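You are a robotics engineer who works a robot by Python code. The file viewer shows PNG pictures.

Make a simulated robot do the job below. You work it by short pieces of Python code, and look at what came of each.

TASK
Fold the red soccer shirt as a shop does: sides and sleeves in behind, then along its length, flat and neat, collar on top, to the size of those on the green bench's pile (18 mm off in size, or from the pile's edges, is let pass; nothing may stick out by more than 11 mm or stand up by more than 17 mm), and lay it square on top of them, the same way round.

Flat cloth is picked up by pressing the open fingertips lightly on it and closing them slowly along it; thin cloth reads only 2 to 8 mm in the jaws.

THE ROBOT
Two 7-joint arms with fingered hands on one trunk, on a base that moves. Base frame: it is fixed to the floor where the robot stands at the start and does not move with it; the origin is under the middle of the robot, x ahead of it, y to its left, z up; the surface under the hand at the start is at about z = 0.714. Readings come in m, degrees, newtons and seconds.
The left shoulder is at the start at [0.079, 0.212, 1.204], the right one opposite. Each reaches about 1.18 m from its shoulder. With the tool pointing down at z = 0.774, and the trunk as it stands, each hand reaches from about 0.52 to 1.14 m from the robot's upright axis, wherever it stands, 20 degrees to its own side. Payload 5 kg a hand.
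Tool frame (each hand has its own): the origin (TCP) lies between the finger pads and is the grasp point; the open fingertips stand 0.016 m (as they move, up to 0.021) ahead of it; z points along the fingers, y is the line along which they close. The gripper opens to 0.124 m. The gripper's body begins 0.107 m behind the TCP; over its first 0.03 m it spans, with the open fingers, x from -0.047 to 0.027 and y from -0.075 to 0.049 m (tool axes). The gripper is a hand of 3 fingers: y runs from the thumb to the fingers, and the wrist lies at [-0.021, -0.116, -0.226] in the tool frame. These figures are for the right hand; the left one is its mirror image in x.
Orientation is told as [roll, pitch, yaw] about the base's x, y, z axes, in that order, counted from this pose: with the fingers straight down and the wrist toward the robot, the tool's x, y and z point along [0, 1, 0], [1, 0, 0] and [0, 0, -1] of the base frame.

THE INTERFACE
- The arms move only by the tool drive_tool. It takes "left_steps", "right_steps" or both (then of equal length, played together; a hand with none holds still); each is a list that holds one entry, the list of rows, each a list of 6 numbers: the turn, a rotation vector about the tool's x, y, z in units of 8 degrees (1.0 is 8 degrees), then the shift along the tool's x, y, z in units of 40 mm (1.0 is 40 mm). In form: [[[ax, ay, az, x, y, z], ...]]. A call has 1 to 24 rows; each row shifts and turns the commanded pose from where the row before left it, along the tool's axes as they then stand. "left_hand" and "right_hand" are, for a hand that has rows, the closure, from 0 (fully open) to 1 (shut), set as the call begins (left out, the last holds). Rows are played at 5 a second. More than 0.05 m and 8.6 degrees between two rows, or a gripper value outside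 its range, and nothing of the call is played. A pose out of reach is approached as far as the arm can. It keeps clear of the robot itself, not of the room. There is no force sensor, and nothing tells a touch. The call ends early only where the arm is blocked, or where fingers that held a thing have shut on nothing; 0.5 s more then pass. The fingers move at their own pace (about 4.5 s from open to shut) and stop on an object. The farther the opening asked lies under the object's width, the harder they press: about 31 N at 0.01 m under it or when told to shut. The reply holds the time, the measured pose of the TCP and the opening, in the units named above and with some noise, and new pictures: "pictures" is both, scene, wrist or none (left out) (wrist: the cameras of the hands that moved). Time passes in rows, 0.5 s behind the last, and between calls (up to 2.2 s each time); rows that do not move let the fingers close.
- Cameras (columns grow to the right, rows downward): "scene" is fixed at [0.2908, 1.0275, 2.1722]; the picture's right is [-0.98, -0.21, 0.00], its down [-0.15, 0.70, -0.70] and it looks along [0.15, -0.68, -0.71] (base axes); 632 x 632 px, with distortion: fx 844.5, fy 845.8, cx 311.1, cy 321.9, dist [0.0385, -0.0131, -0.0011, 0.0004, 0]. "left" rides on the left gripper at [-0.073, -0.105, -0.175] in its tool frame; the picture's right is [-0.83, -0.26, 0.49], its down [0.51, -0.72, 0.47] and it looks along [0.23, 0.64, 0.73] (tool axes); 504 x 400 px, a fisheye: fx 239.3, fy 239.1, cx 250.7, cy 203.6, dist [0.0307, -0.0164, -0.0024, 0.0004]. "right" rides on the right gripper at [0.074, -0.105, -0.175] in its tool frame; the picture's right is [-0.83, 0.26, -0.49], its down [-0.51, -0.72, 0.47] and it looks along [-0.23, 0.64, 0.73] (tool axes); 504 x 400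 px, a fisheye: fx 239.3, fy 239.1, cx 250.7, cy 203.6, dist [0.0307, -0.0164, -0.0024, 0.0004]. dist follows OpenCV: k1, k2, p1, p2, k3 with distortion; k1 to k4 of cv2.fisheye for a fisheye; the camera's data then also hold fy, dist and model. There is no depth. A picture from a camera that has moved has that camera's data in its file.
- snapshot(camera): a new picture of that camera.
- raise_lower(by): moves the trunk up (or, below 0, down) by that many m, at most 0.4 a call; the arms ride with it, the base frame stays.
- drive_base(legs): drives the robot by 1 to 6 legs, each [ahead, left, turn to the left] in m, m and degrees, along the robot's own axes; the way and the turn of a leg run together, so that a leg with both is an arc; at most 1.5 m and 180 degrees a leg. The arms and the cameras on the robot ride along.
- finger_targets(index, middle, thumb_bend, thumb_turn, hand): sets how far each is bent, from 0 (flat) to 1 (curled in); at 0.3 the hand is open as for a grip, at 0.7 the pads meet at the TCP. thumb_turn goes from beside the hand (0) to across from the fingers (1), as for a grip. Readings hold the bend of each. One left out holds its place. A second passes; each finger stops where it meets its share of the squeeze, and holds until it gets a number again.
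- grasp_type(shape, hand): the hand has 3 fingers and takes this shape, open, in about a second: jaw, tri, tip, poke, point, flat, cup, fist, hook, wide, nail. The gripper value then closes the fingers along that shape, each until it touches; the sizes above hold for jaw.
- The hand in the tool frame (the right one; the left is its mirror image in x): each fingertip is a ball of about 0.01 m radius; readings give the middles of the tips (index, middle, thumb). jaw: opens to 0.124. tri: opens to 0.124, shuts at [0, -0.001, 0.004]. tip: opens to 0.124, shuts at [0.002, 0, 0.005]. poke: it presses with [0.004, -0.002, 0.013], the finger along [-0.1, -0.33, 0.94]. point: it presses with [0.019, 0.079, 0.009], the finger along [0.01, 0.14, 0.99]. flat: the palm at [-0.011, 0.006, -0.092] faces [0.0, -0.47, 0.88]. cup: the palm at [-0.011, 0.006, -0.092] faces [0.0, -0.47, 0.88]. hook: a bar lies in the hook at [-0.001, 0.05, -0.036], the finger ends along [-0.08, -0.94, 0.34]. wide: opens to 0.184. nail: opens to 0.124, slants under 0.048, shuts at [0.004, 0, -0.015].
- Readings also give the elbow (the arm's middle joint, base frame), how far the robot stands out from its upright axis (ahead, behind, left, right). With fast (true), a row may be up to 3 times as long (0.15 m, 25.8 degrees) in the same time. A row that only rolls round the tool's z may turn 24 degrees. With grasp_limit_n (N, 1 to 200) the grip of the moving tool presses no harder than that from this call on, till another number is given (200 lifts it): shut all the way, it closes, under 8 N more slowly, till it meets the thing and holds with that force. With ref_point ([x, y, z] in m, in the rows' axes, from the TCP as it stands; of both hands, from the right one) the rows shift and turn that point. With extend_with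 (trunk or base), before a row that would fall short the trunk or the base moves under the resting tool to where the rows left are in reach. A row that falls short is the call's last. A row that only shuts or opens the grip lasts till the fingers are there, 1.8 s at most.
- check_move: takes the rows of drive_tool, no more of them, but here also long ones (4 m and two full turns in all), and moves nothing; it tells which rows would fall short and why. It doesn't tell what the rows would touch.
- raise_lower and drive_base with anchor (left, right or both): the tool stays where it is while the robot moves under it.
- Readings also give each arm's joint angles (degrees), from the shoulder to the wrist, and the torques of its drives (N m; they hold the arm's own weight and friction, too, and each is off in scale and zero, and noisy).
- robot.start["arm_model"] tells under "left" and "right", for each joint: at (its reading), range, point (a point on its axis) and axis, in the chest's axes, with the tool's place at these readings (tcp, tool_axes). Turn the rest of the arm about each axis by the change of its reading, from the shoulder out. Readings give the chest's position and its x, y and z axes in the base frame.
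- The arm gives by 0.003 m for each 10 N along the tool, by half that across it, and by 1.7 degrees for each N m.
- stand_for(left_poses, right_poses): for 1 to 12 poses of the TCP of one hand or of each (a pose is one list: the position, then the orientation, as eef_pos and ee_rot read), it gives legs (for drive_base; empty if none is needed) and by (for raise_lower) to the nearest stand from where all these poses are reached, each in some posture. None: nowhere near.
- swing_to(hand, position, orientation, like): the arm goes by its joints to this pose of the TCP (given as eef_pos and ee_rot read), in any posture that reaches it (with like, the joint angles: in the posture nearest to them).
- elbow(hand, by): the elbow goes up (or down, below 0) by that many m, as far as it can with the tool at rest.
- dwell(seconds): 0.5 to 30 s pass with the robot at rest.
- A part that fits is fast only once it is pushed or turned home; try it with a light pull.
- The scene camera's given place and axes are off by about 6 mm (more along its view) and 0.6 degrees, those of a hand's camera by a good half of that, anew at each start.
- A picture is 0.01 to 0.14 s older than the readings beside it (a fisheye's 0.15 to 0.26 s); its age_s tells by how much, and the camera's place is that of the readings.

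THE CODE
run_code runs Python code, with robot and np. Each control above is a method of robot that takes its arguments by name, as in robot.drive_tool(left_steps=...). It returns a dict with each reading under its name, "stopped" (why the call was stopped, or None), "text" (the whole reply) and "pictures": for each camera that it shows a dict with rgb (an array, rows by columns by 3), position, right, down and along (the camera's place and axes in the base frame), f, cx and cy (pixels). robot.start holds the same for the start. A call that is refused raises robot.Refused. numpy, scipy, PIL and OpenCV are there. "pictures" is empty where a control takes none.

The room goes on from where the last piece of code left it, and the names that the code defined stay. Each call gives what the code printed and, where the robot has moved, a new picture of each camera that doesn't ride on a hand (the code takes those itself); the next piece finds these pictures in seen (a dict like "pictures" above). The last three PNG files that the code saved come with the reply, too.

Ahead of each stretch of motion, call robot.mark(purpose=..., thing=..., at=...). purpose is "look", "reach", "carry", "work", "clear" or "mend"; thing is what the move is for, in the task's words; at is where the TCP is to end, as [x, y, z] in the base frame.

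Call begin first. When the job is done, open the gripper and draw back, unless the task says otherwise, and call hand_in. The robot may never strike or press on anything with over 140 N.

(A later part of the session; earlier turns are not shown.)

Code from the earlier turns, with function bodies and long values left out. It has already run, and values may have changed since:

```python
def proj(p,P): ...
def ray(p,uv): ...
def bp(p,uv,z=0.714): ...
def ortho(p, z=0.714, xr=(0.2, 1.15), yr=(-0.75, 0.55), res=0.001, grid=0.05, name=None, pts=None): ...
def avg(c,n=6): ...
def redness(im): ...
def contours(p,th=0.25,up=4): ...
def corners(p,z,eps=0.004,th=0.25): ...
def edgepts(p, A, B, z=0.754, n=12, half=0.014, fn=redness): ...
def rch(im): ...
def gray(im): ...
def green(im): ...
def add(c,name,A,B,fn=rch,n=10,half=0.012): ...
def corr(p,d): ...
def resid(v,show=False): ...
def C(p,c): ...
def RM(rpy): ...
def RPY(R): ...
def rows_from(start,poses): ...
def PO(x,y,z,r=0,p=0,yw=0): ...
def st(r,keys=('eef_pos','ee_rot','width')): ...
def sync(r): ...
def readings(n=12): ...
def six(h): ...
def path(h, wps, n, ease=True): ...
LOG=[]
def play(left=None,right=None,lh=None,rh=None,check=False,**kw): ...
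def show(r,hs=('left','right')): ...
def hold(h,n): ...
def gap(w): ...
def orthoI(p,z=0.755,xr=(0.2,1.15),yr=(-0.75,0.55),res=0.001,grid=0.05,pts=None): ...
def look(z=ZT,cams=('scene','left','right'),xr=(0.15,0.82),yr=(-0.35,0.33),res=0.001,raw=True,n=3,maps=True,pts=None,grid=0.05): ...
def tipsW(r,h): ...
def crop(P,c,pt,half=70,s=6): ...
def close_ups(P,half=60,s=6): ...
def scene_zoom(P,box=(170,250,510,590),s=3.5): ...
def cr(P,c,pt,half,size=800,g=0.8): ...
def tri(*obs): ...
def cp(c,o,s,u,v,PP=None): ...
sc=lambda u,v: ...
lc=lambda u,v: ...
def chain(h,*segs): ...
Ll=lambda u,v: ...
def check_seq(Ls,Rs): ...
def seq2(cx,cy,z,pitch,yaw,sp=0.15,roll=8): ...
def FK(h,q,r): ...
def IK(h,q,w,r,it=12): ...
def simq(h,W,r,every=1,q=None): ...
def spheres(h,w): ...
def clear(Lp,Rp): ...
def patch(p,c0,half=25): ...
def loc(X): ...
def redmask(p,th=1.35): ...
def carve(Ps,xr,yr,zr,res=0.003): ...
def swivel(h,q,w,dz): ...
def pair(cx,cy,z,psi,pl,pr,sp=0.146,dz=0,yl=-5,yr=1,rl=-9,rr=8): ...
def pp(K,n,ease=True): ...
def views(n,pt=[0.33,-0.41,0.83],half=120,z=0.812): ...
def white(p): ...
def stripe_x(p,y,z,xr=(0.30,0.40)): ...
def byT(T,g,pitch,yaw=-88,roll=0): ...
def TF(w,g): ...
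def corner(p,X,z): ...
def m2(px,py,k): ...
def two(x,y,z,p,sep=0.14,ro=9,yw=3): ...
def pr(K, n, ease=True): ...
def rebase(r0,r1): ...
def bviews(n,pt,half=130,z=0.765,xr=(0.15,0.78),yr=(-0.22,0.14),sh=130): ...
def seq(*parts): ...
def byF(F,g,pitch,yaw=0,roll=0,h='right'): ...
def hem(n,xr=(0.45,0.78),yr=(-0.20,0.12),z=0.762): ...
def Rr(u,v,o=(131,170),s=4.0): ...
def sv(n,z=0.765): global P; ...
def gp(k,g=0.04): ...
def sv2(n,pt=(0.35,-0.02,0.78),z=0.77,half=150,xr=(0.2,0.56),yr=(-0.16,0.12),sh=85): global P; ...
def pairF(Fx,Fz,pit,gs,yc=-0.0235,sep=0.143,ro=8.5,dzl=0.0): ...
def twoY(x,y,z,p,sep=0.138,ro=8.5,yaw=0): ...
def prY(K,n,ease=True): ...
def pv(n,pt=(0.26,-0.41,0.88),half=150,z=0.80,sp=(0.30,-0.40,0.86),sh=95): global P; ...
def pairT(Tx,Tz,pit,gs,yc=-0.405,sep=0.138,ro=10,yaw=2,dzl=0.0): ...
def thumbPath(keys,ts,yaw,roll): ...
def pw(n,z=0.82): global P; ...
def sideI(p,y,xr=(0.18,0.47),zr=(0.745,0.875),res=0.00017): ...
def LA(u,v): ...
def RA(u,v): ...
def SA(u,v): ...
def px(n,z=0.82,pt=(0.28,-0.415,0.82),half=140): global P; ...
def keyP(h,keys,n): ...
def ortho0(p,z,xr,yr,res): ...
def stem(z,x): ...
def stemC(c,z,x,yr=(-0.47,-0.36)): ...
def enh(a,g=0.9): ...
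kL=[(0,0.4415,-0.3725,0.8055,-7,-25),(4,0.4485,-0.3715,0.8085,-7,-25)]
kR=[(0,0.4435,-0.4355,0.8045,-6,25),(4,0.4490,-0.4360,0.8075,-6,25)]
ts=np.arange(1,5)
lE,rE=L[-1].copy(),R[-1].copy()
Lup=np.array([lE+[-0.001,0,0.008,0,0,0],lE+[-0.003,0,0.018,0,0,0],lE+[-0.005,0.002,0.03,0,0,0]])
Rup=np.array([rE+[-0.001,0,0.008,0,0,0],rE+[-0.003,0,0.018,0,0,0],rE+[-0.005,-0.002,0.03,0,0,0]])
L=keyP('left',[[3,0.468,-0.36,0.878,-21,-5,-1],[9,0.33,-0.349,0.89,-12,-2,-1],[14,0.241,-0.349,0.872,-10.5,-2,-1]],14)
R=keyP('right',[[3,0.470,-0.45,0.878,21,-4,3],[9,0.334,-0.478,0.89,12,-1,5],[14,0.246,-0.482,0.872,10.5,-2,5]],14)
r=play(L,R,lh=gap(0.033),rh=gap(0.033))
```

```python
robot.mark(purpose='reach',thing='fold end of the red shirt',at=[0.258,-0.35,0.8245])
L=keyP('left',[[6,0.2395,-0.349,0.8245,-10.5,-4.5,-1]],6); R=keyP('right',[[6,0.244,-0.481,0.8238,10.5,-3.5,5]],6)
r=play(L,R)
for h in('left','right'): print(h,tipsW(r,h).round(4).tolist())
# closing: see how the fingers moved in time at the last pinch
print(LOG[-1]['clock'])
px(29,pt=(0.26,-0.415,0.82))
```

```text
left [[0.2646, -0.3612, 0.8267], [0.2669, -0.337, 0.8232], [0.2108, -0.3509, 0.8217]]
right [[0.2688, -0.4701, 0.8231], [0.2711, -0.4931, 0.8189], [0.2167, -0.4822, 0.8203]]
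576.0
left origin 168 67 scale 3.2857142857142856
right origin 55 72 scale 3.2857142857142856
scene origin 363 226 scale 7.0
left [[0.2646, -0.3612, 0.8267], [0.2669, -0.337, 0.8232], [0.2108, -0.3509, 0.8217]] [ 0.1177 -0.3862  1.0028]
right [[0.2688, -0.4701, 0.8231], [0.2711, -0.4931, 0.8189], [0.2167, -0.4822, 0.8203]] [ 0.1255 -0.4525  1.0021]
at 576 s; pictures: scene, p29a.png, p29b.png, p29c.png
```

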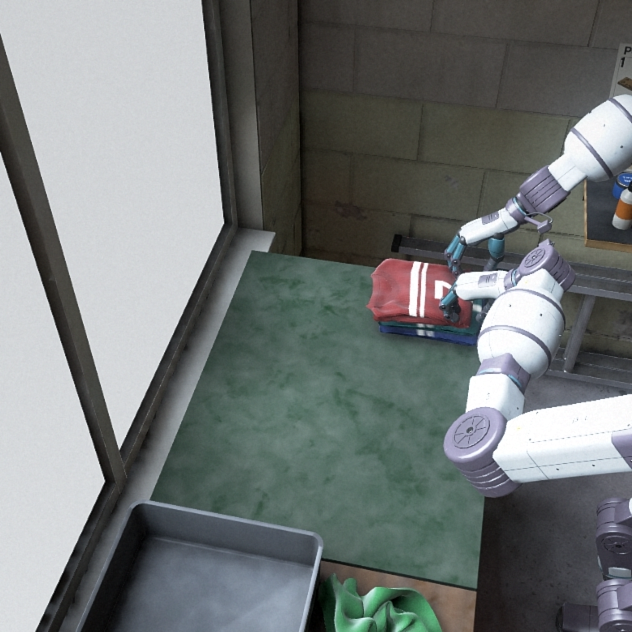

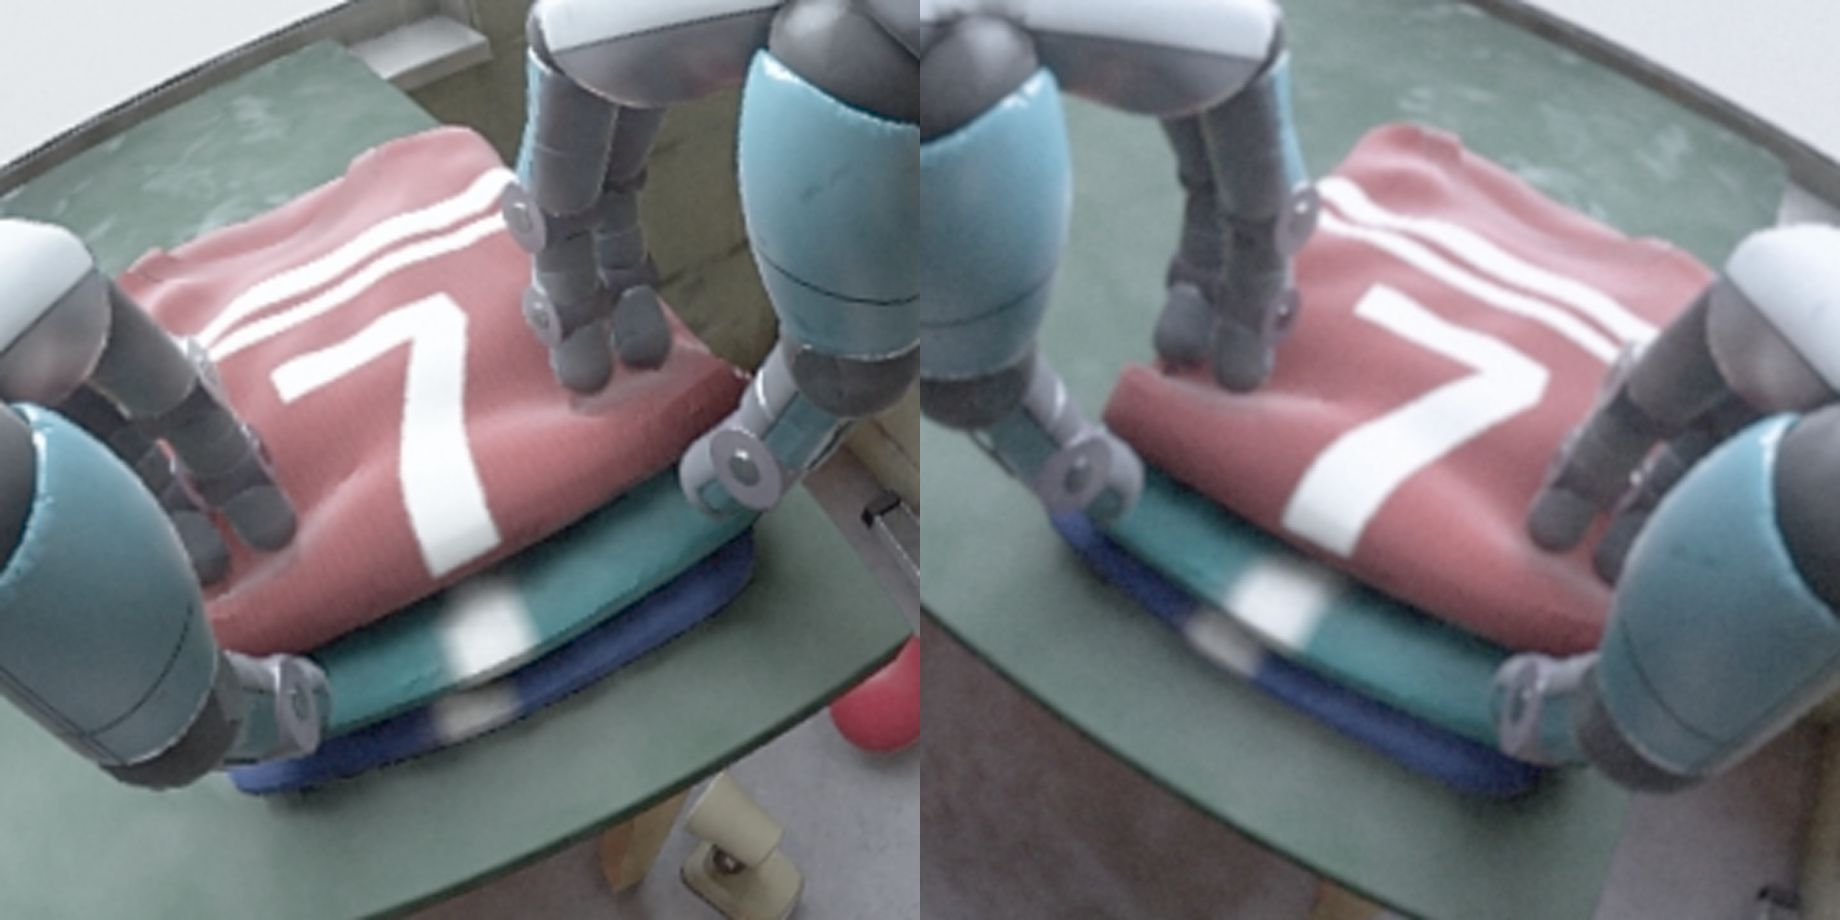

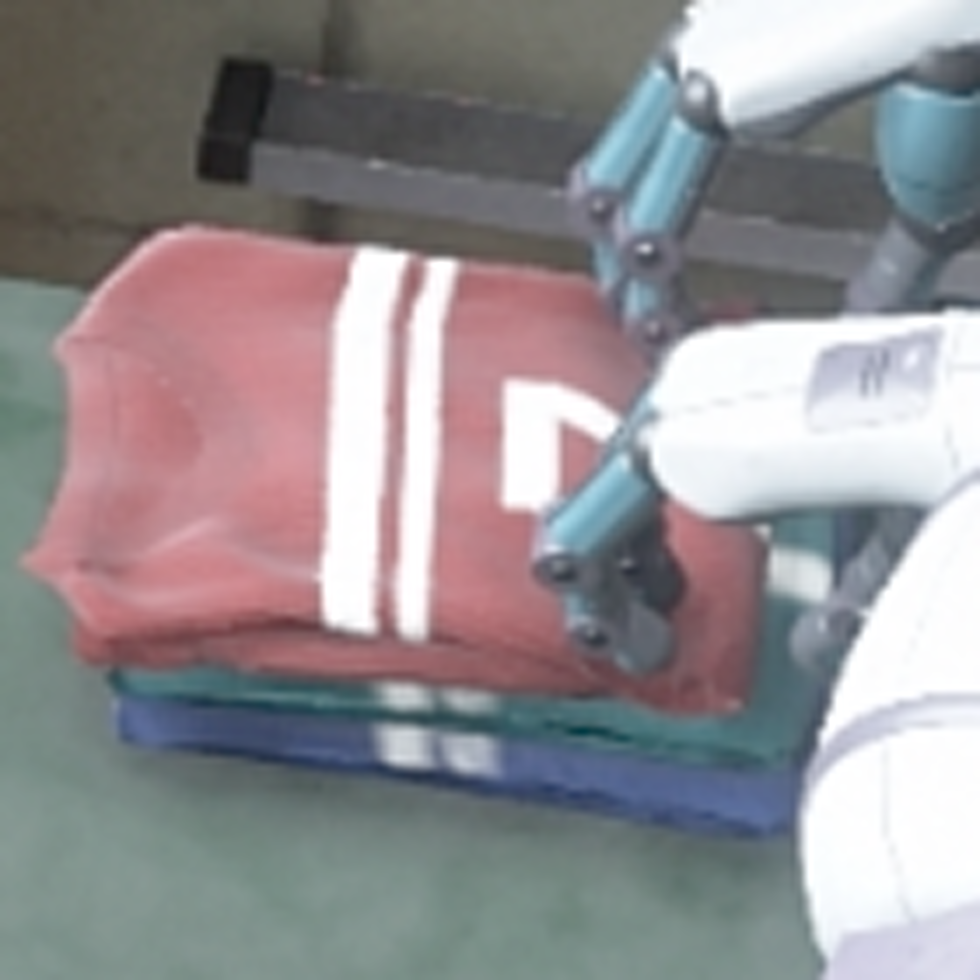

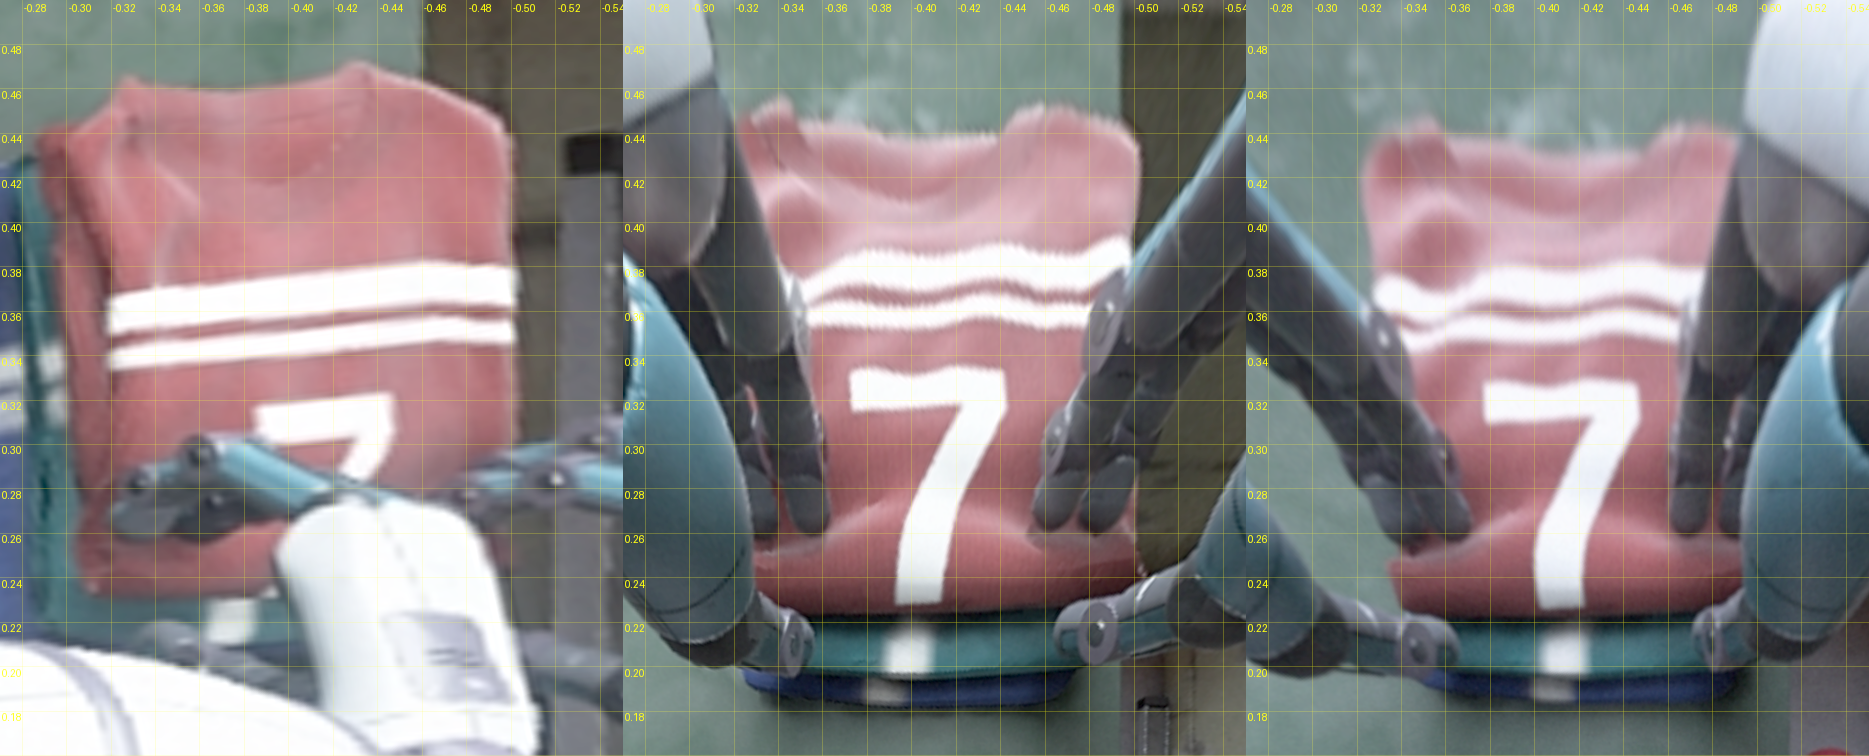

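```python
robot.mark(purpose='work',thing='red shirt, slid square onto the pile',at=[0.24,-0.349,0.845])
L=keyP('left',[[1,0.2405,-0.349,0.8245,-10.5,-5.5,-1],[5,0.249,-0.349,0.8235,-10.5,-7,-1],[9,0.2555,-0.349,0.8235,-10.5,-6,-1],[11,0.2555,-0.349,0.8235,-10.5,-6,-1]],11)
R=keyP('right',[[1,0.245,-0.481,0.8238,10.5,-4,5],[5,0.2535,-0.4805,0.8228,10.5,-5,5],[9,0.260,-0.480,0.8228,10.5,-4.5,5],[11,0.260,-0.480,0.8228,10.5,-4.5,5]],11)
r=play(L,R,lh=1.0,rh=1.0); show(r)
px(30,pt=(0.26,-0.415,0.82))
```

```text
t 578.7 None
left cmd [ 0.2555 -0.349   0.8235] [-10.5  -6.   -1. ] | is [0.2552, -0.3502, 0.8275] [-10.5, -6.0, -1.2] w 0.0
   tips [[-0.0082, 0.0086, 0.0069], [0.0173, -0.0007, 0.0032], [-0.0021, -0.0089, 0.0036]] bend [0.69, 0.72, 0.7, 1.0]
   q [67.3, -2.6, -90.7, 100.9, 4.1, -94.4, 97.4] tau [21.7, -12.37, 14.65, 7.71, -0.94, 0.09, 0.17] elb [0.1749, 0.152, 0.9899]
right cmd [ 0.26   -0.48    0.8228] [10.5 -4.5  5. ] | is [0.2585, -0.4793, 0.8241] [10.7, -4.5, 4.7] w 0.0
   tips [[0.0096, 0.0015, 0.0053], [-0.0149, 0.0041, 0.0051], [-0.0012, -0.0136, 0.0042]] bend [0.71, 0.71, 0.7, 1.0]
   q [67.1, 94.4, -89.3, 117.5, 30.8, -12.9, 63.9] tau [9.98, 24.2, 13.47, 2.38, -0.26, 0.64, -0.07] elb [-0.1809, -0.692, 1.312]
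left origin 176 79 scale 3.2857142857142856
right origin 49 84 scale 3.2857142857142856
scene origin 363 226 scale 7.0
left [[0.2641, -0.3597, 0.8231], [0.2555, -0.3338, 0.8212], [0.2466, -0.3527, 0.8234]] [ 0.1296 -0.3847  1.0003]
right [[0.2594, -0.4688, 0.8208], [0.2643, -0.4926, 0.8167], [0.2454, -0.4808, 0.8187]] [ 0.1382 -0.4513  0.9995]
at 579 s; pictures: scene, p30a.png, p30b.png, p30c.png
```

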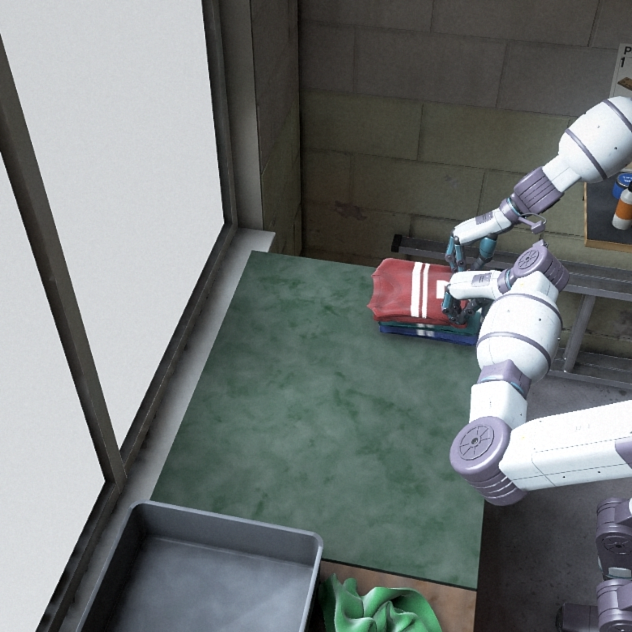

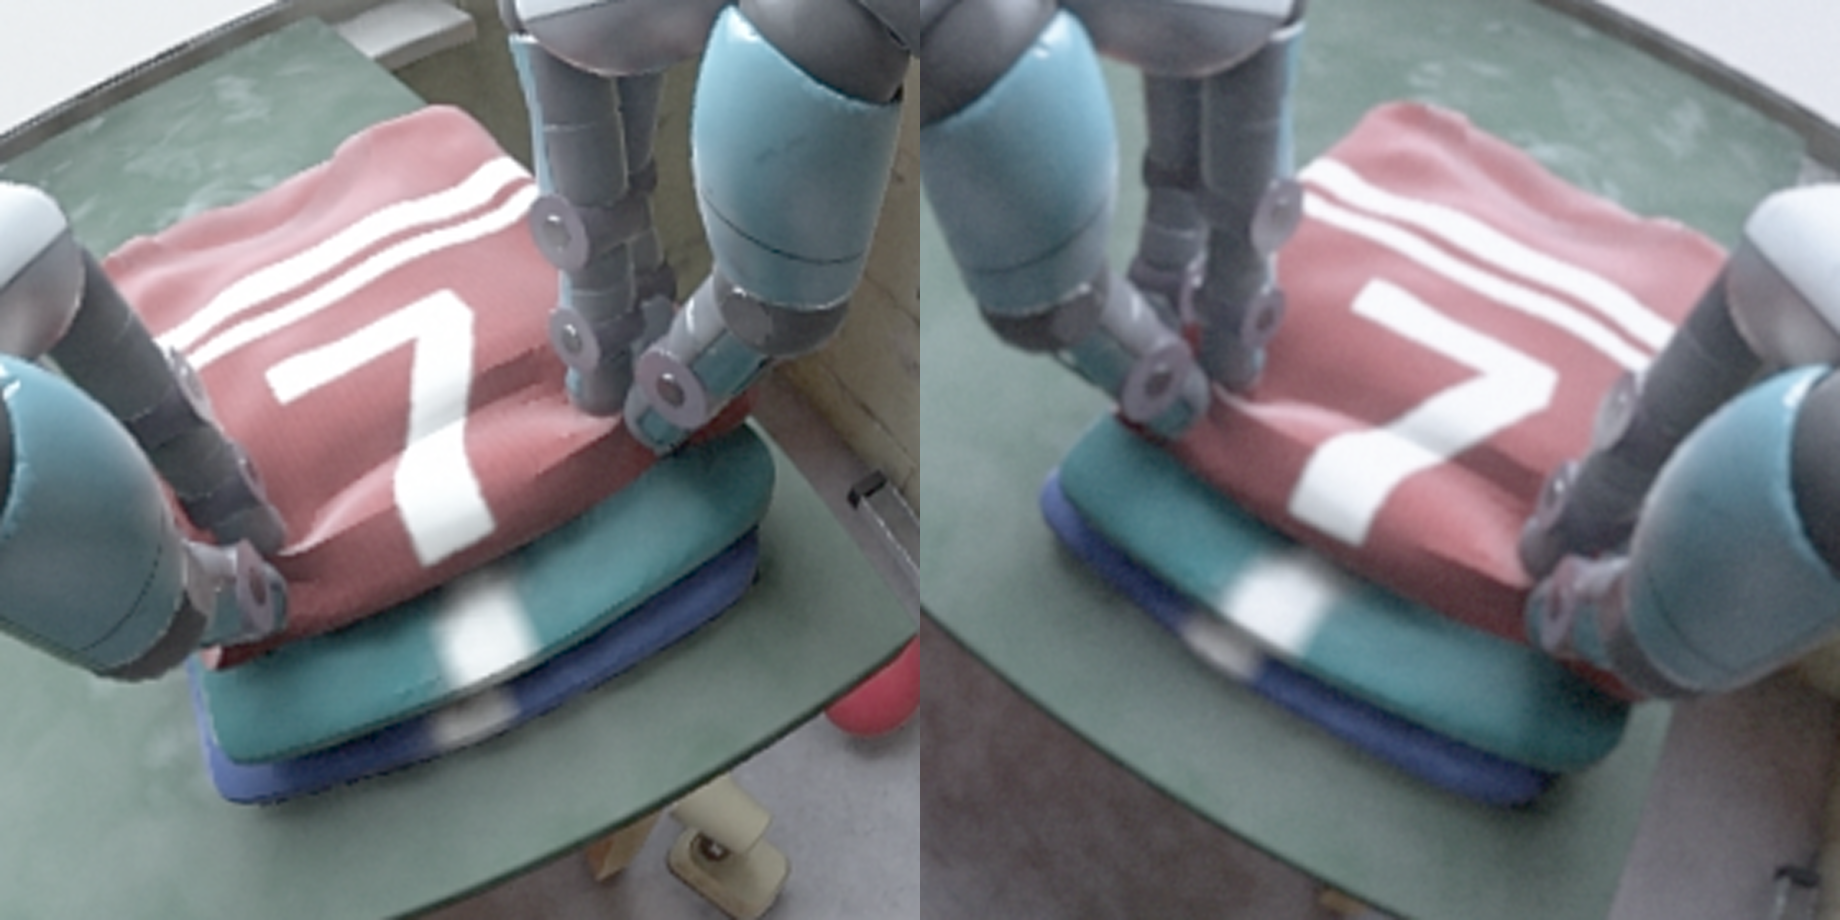

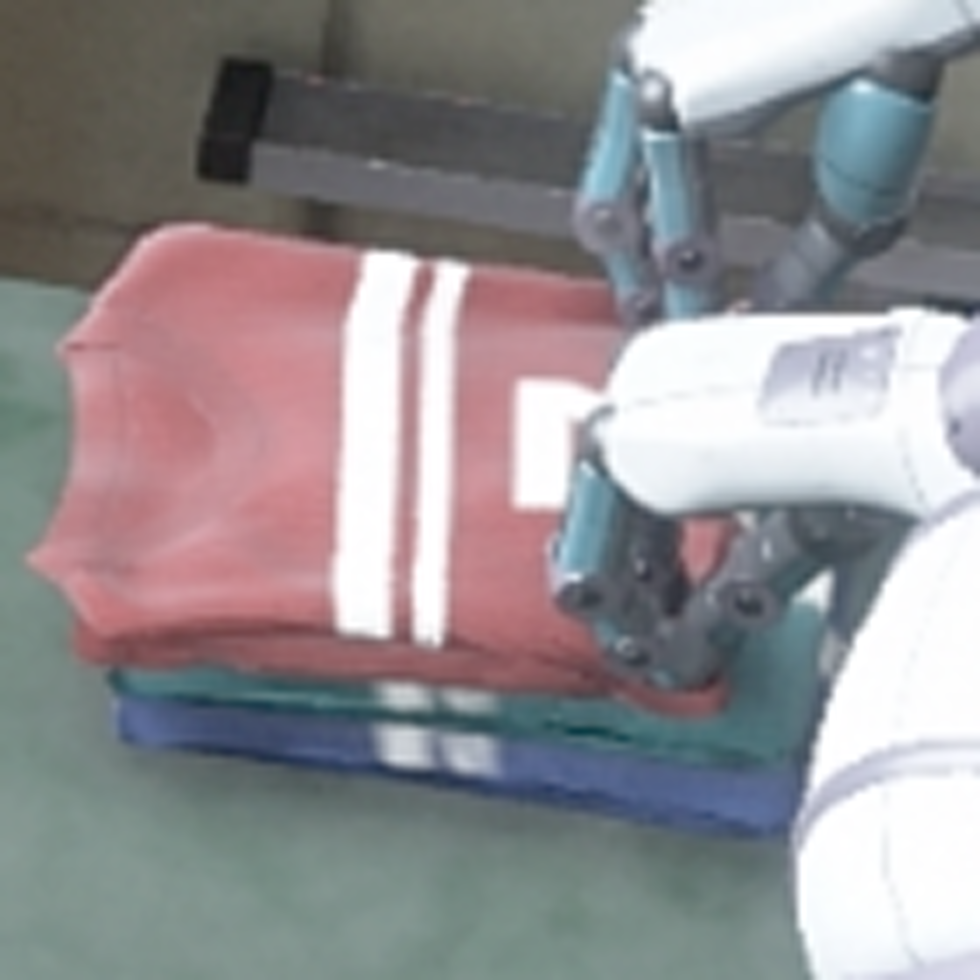

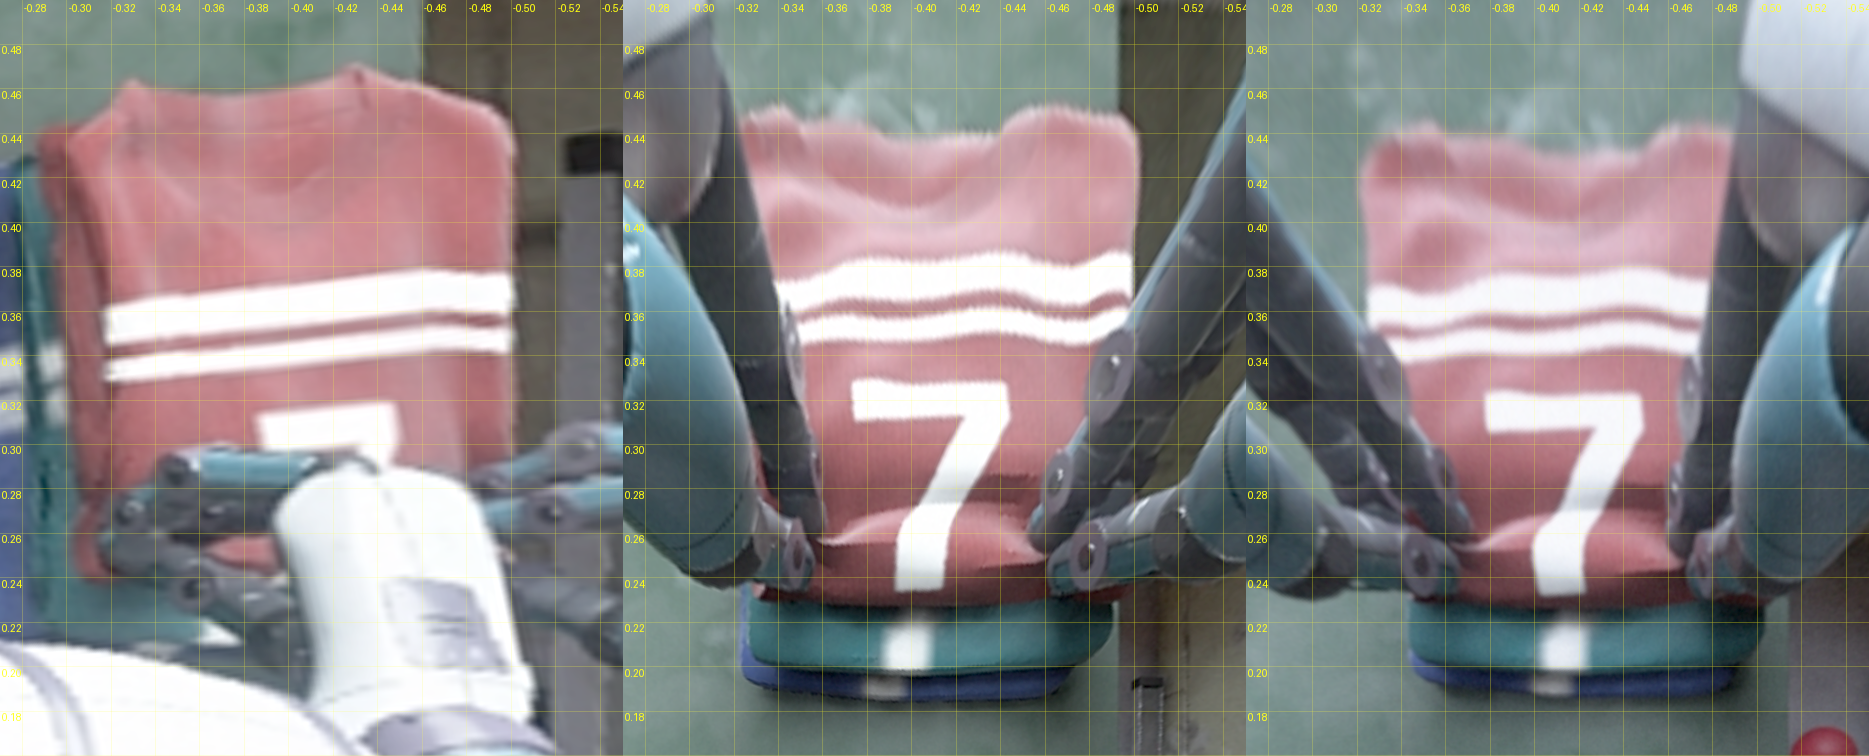

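```python
L=keyP('left',[[3,0.2535,-0.349,0.836,-10.5,-4,-1],[8,0.240,-0.3495,0.845,-10.5,-1,-1]],8)
R=keyP('right',[[3,0.2575,-0.4805,0.8355,10.5,-2.5,5],[8,0.2415,-0.482,0.8445,10.5,0,5]],8)
r=play(L,R); show(r)
px(31,pt=(0.26,-0.415,0.82))
```

```text
t 580.8 None
left cmd [ 0.24   -0.3495  0.845 ] [-10.5  -1.   -1. ] | is [0.24, -0.3511, 0.8474] [-10.6, -1.3, -1.1] w 0.0
   tips [[-0.0093, 0.0088, 0.0052], [0.0172, -0.0017, 0.0027], [-0.0021, -0.0089, 0.0036]] bend [0.69, 0.72, 0.7, 1.0]
   q [67.2, -3.1, -87.8, 102.8, 9.0, -97.1, 96.2] tau [21.19, -14.89, 15.21, 7.39, -1.15, 0.1, 0.28] elb [0.1761, 0.148, 0.9922]
right cmd [ 0.2415 -0.482   0.8445] [10.5  0.   5. ] | is [0.2412, -0.4817, 0.8455] [10.6, -0.1, 4.7] w 0.0
   tips [[0.0095, -0.0024, 0.0028], [-0.0149, 0.0041, 0.0051], [-0.0019, -0.0122, 0.0044]] bend [0.71, 0.71, 0.7, 1.0]
   q [62.8, 97.0, -82.5, 119.9, 51.0, -17.0, 46.3] tau [9.76, 26.64, 14.85, 2.76, -0.28, 0.98, -0.04] elb [-0.194, -0.6909, 1.3321]
left origin 171 78 scale 3.2857142857142856
right origin 52 80 scale 3.2857142857142856
scene origin 363 226 scale 7.0
left [[0.2487, -0.3614, 0.8442], [0.2387, -0.3347, 0.8415], [0.2311, -0.3537, 0.844]] [ 0.129  -0.3858  1.0299]
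right [[0.238, -0.4721, 0.8445], [0.2464, -0.495, 0.8378], [0.2291, -0.4838, 0.8408]] [ 0.1348 -0.4525  1.0294]
at 581 s; pictures: scene, p31a.png, p31b.png, p31c.png
```

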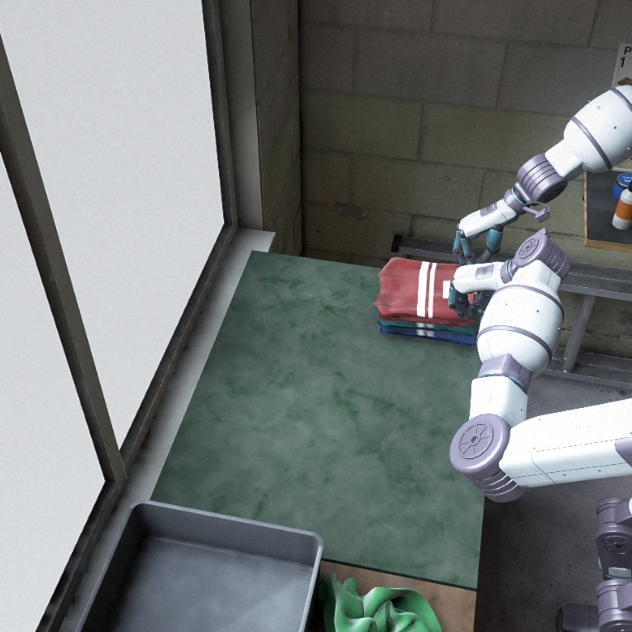

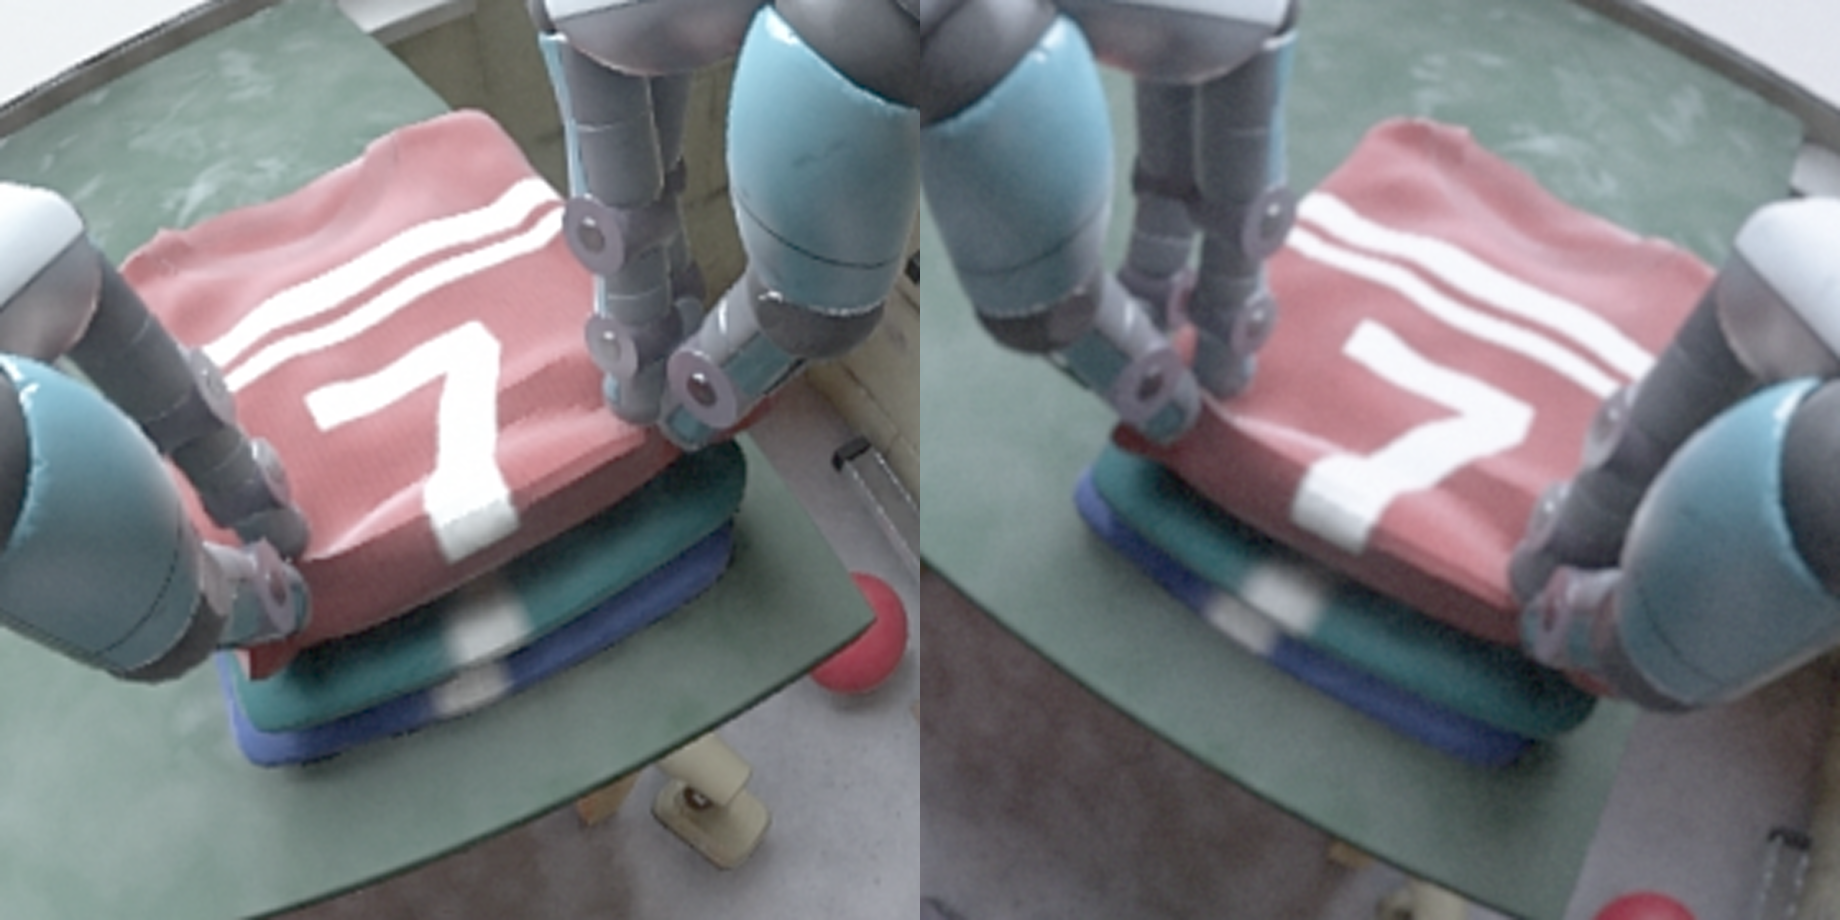

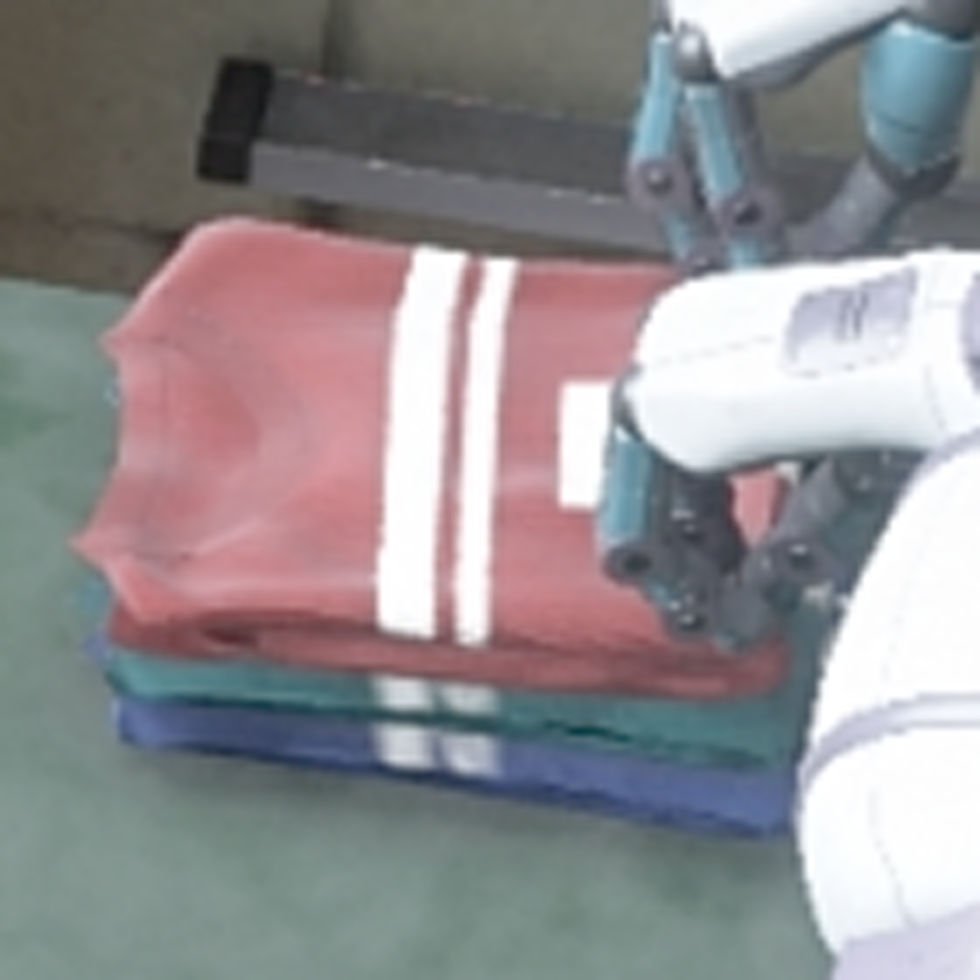

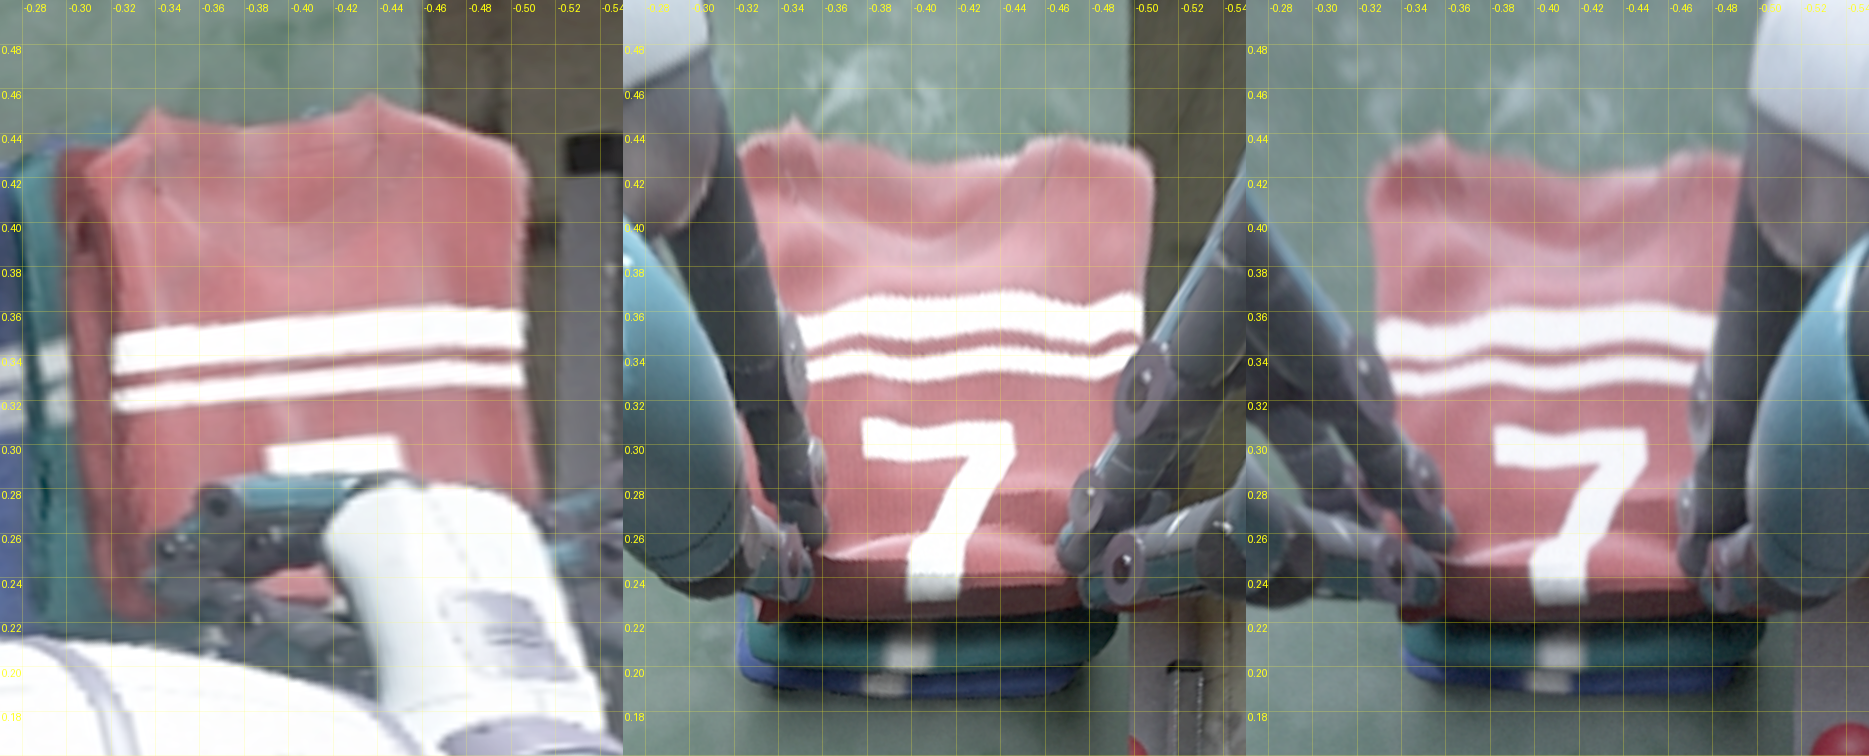

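```python
L=keyP('left',[[4,0.2362,-0.3455,0.851,-10.5,7,-1]],4); R=keyP('right',[[4,0.2362,-0.478,0.8505,10.5,8,5]],4)
r=play(L,R)
robot.mark(purpose='clear',thing='fold end of the red shirt',at=[0.29,-0.34,0.895])
L=keyP('left',[[3,0.2367,-0.3455,0.852,-10.5,11,-1],[8,0.2367,-0.3455,0.853,-10.5,11,-1],[12,0.244,-0.344,0.874,-10.5,9,-1],[17,0.30,-0.338,0.897,-11.5,5,-1]],17)
R=keyP('right',[[3,0.2367,-0.478,0.8515,10.5,12,5],[8,0.2367,-0.478,0.8525,10.5,12,5],[12,0.245,-0.478,0.874,10.5,10,5],[17,0.303,-0.476,0.897,11.5,6,5]],17)
print(min(clear(L,R)))
r=play(L,R,lh=gap(0.08),rh=gap(0.08)); show(r)
px(32,pt=(0.30,-0.41,0.82))
```

```text
0.014
t 586.0 None
left cmd [ 0.3   -0.338  0.897] [-11.5   5.   -1. ] | is [0.3009, -0.3393, 0.9] [-11.5, 5.3, -1.0] w 0.0806
   tips [[-0.0092, 0.0486, 0.0049], [0.0164, 0.0491, 0.0056], [0.0006, -0.0509, 0.0031]] bend [0.44, 0.44, 0.44, 0.99]
   q [81.2, -0.6, -87.4, 100.7, 29.2, -91.7, 99.7] tau [26.49, -8.9, 17.61, 7.2, -1.13, 0.29, 0.45] elb [0.2449, 0.168, 1.0839]
right cmd [ 0.303 -0.476  0.897] [11.5  6.   5. ] | is [0.3035, -0.4758, 0.8973] [11.8, 6.3, 4.9] w 0.0803
   tips [[0.0087, 0.0501, 0.005], [-0.0161, 0.0499, 0.005], [0.0008, -0.0509, 0.0037]] bend [0.44, 0.44, 0.44, 0.99]
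   q [65.1, 92.0, -70.9, 115.4, 76.9, -34.0, 27.0] tau [14.57, 25.25, 17.64, 2.44, -0.1, 1.3, 0.0] elb [-0.161, -0.6911, 1.3081]
left origin 185 106 scale 3.2857142857142856
right origin 43 112 scale 3.2857142857142856
scene origin 363 226 scale 7.0
left [[0.3488, -0.3501, 0.8926], [0.3492, -0.3252, 0.8867], [0.2499, -0.3384, 0.9016]] [ 0.2116 -0.3716  1.0944]
right [[0.352, -0.4621, 0.8887], [0.3533, -0.4863, 0.8837], [0.2526, -0.4786, 0.8994]] [ 0.2187 -0.4489  1.0927]
at 586 s; pictures: scene, p32a.png, p32b.png, p32c.png
```

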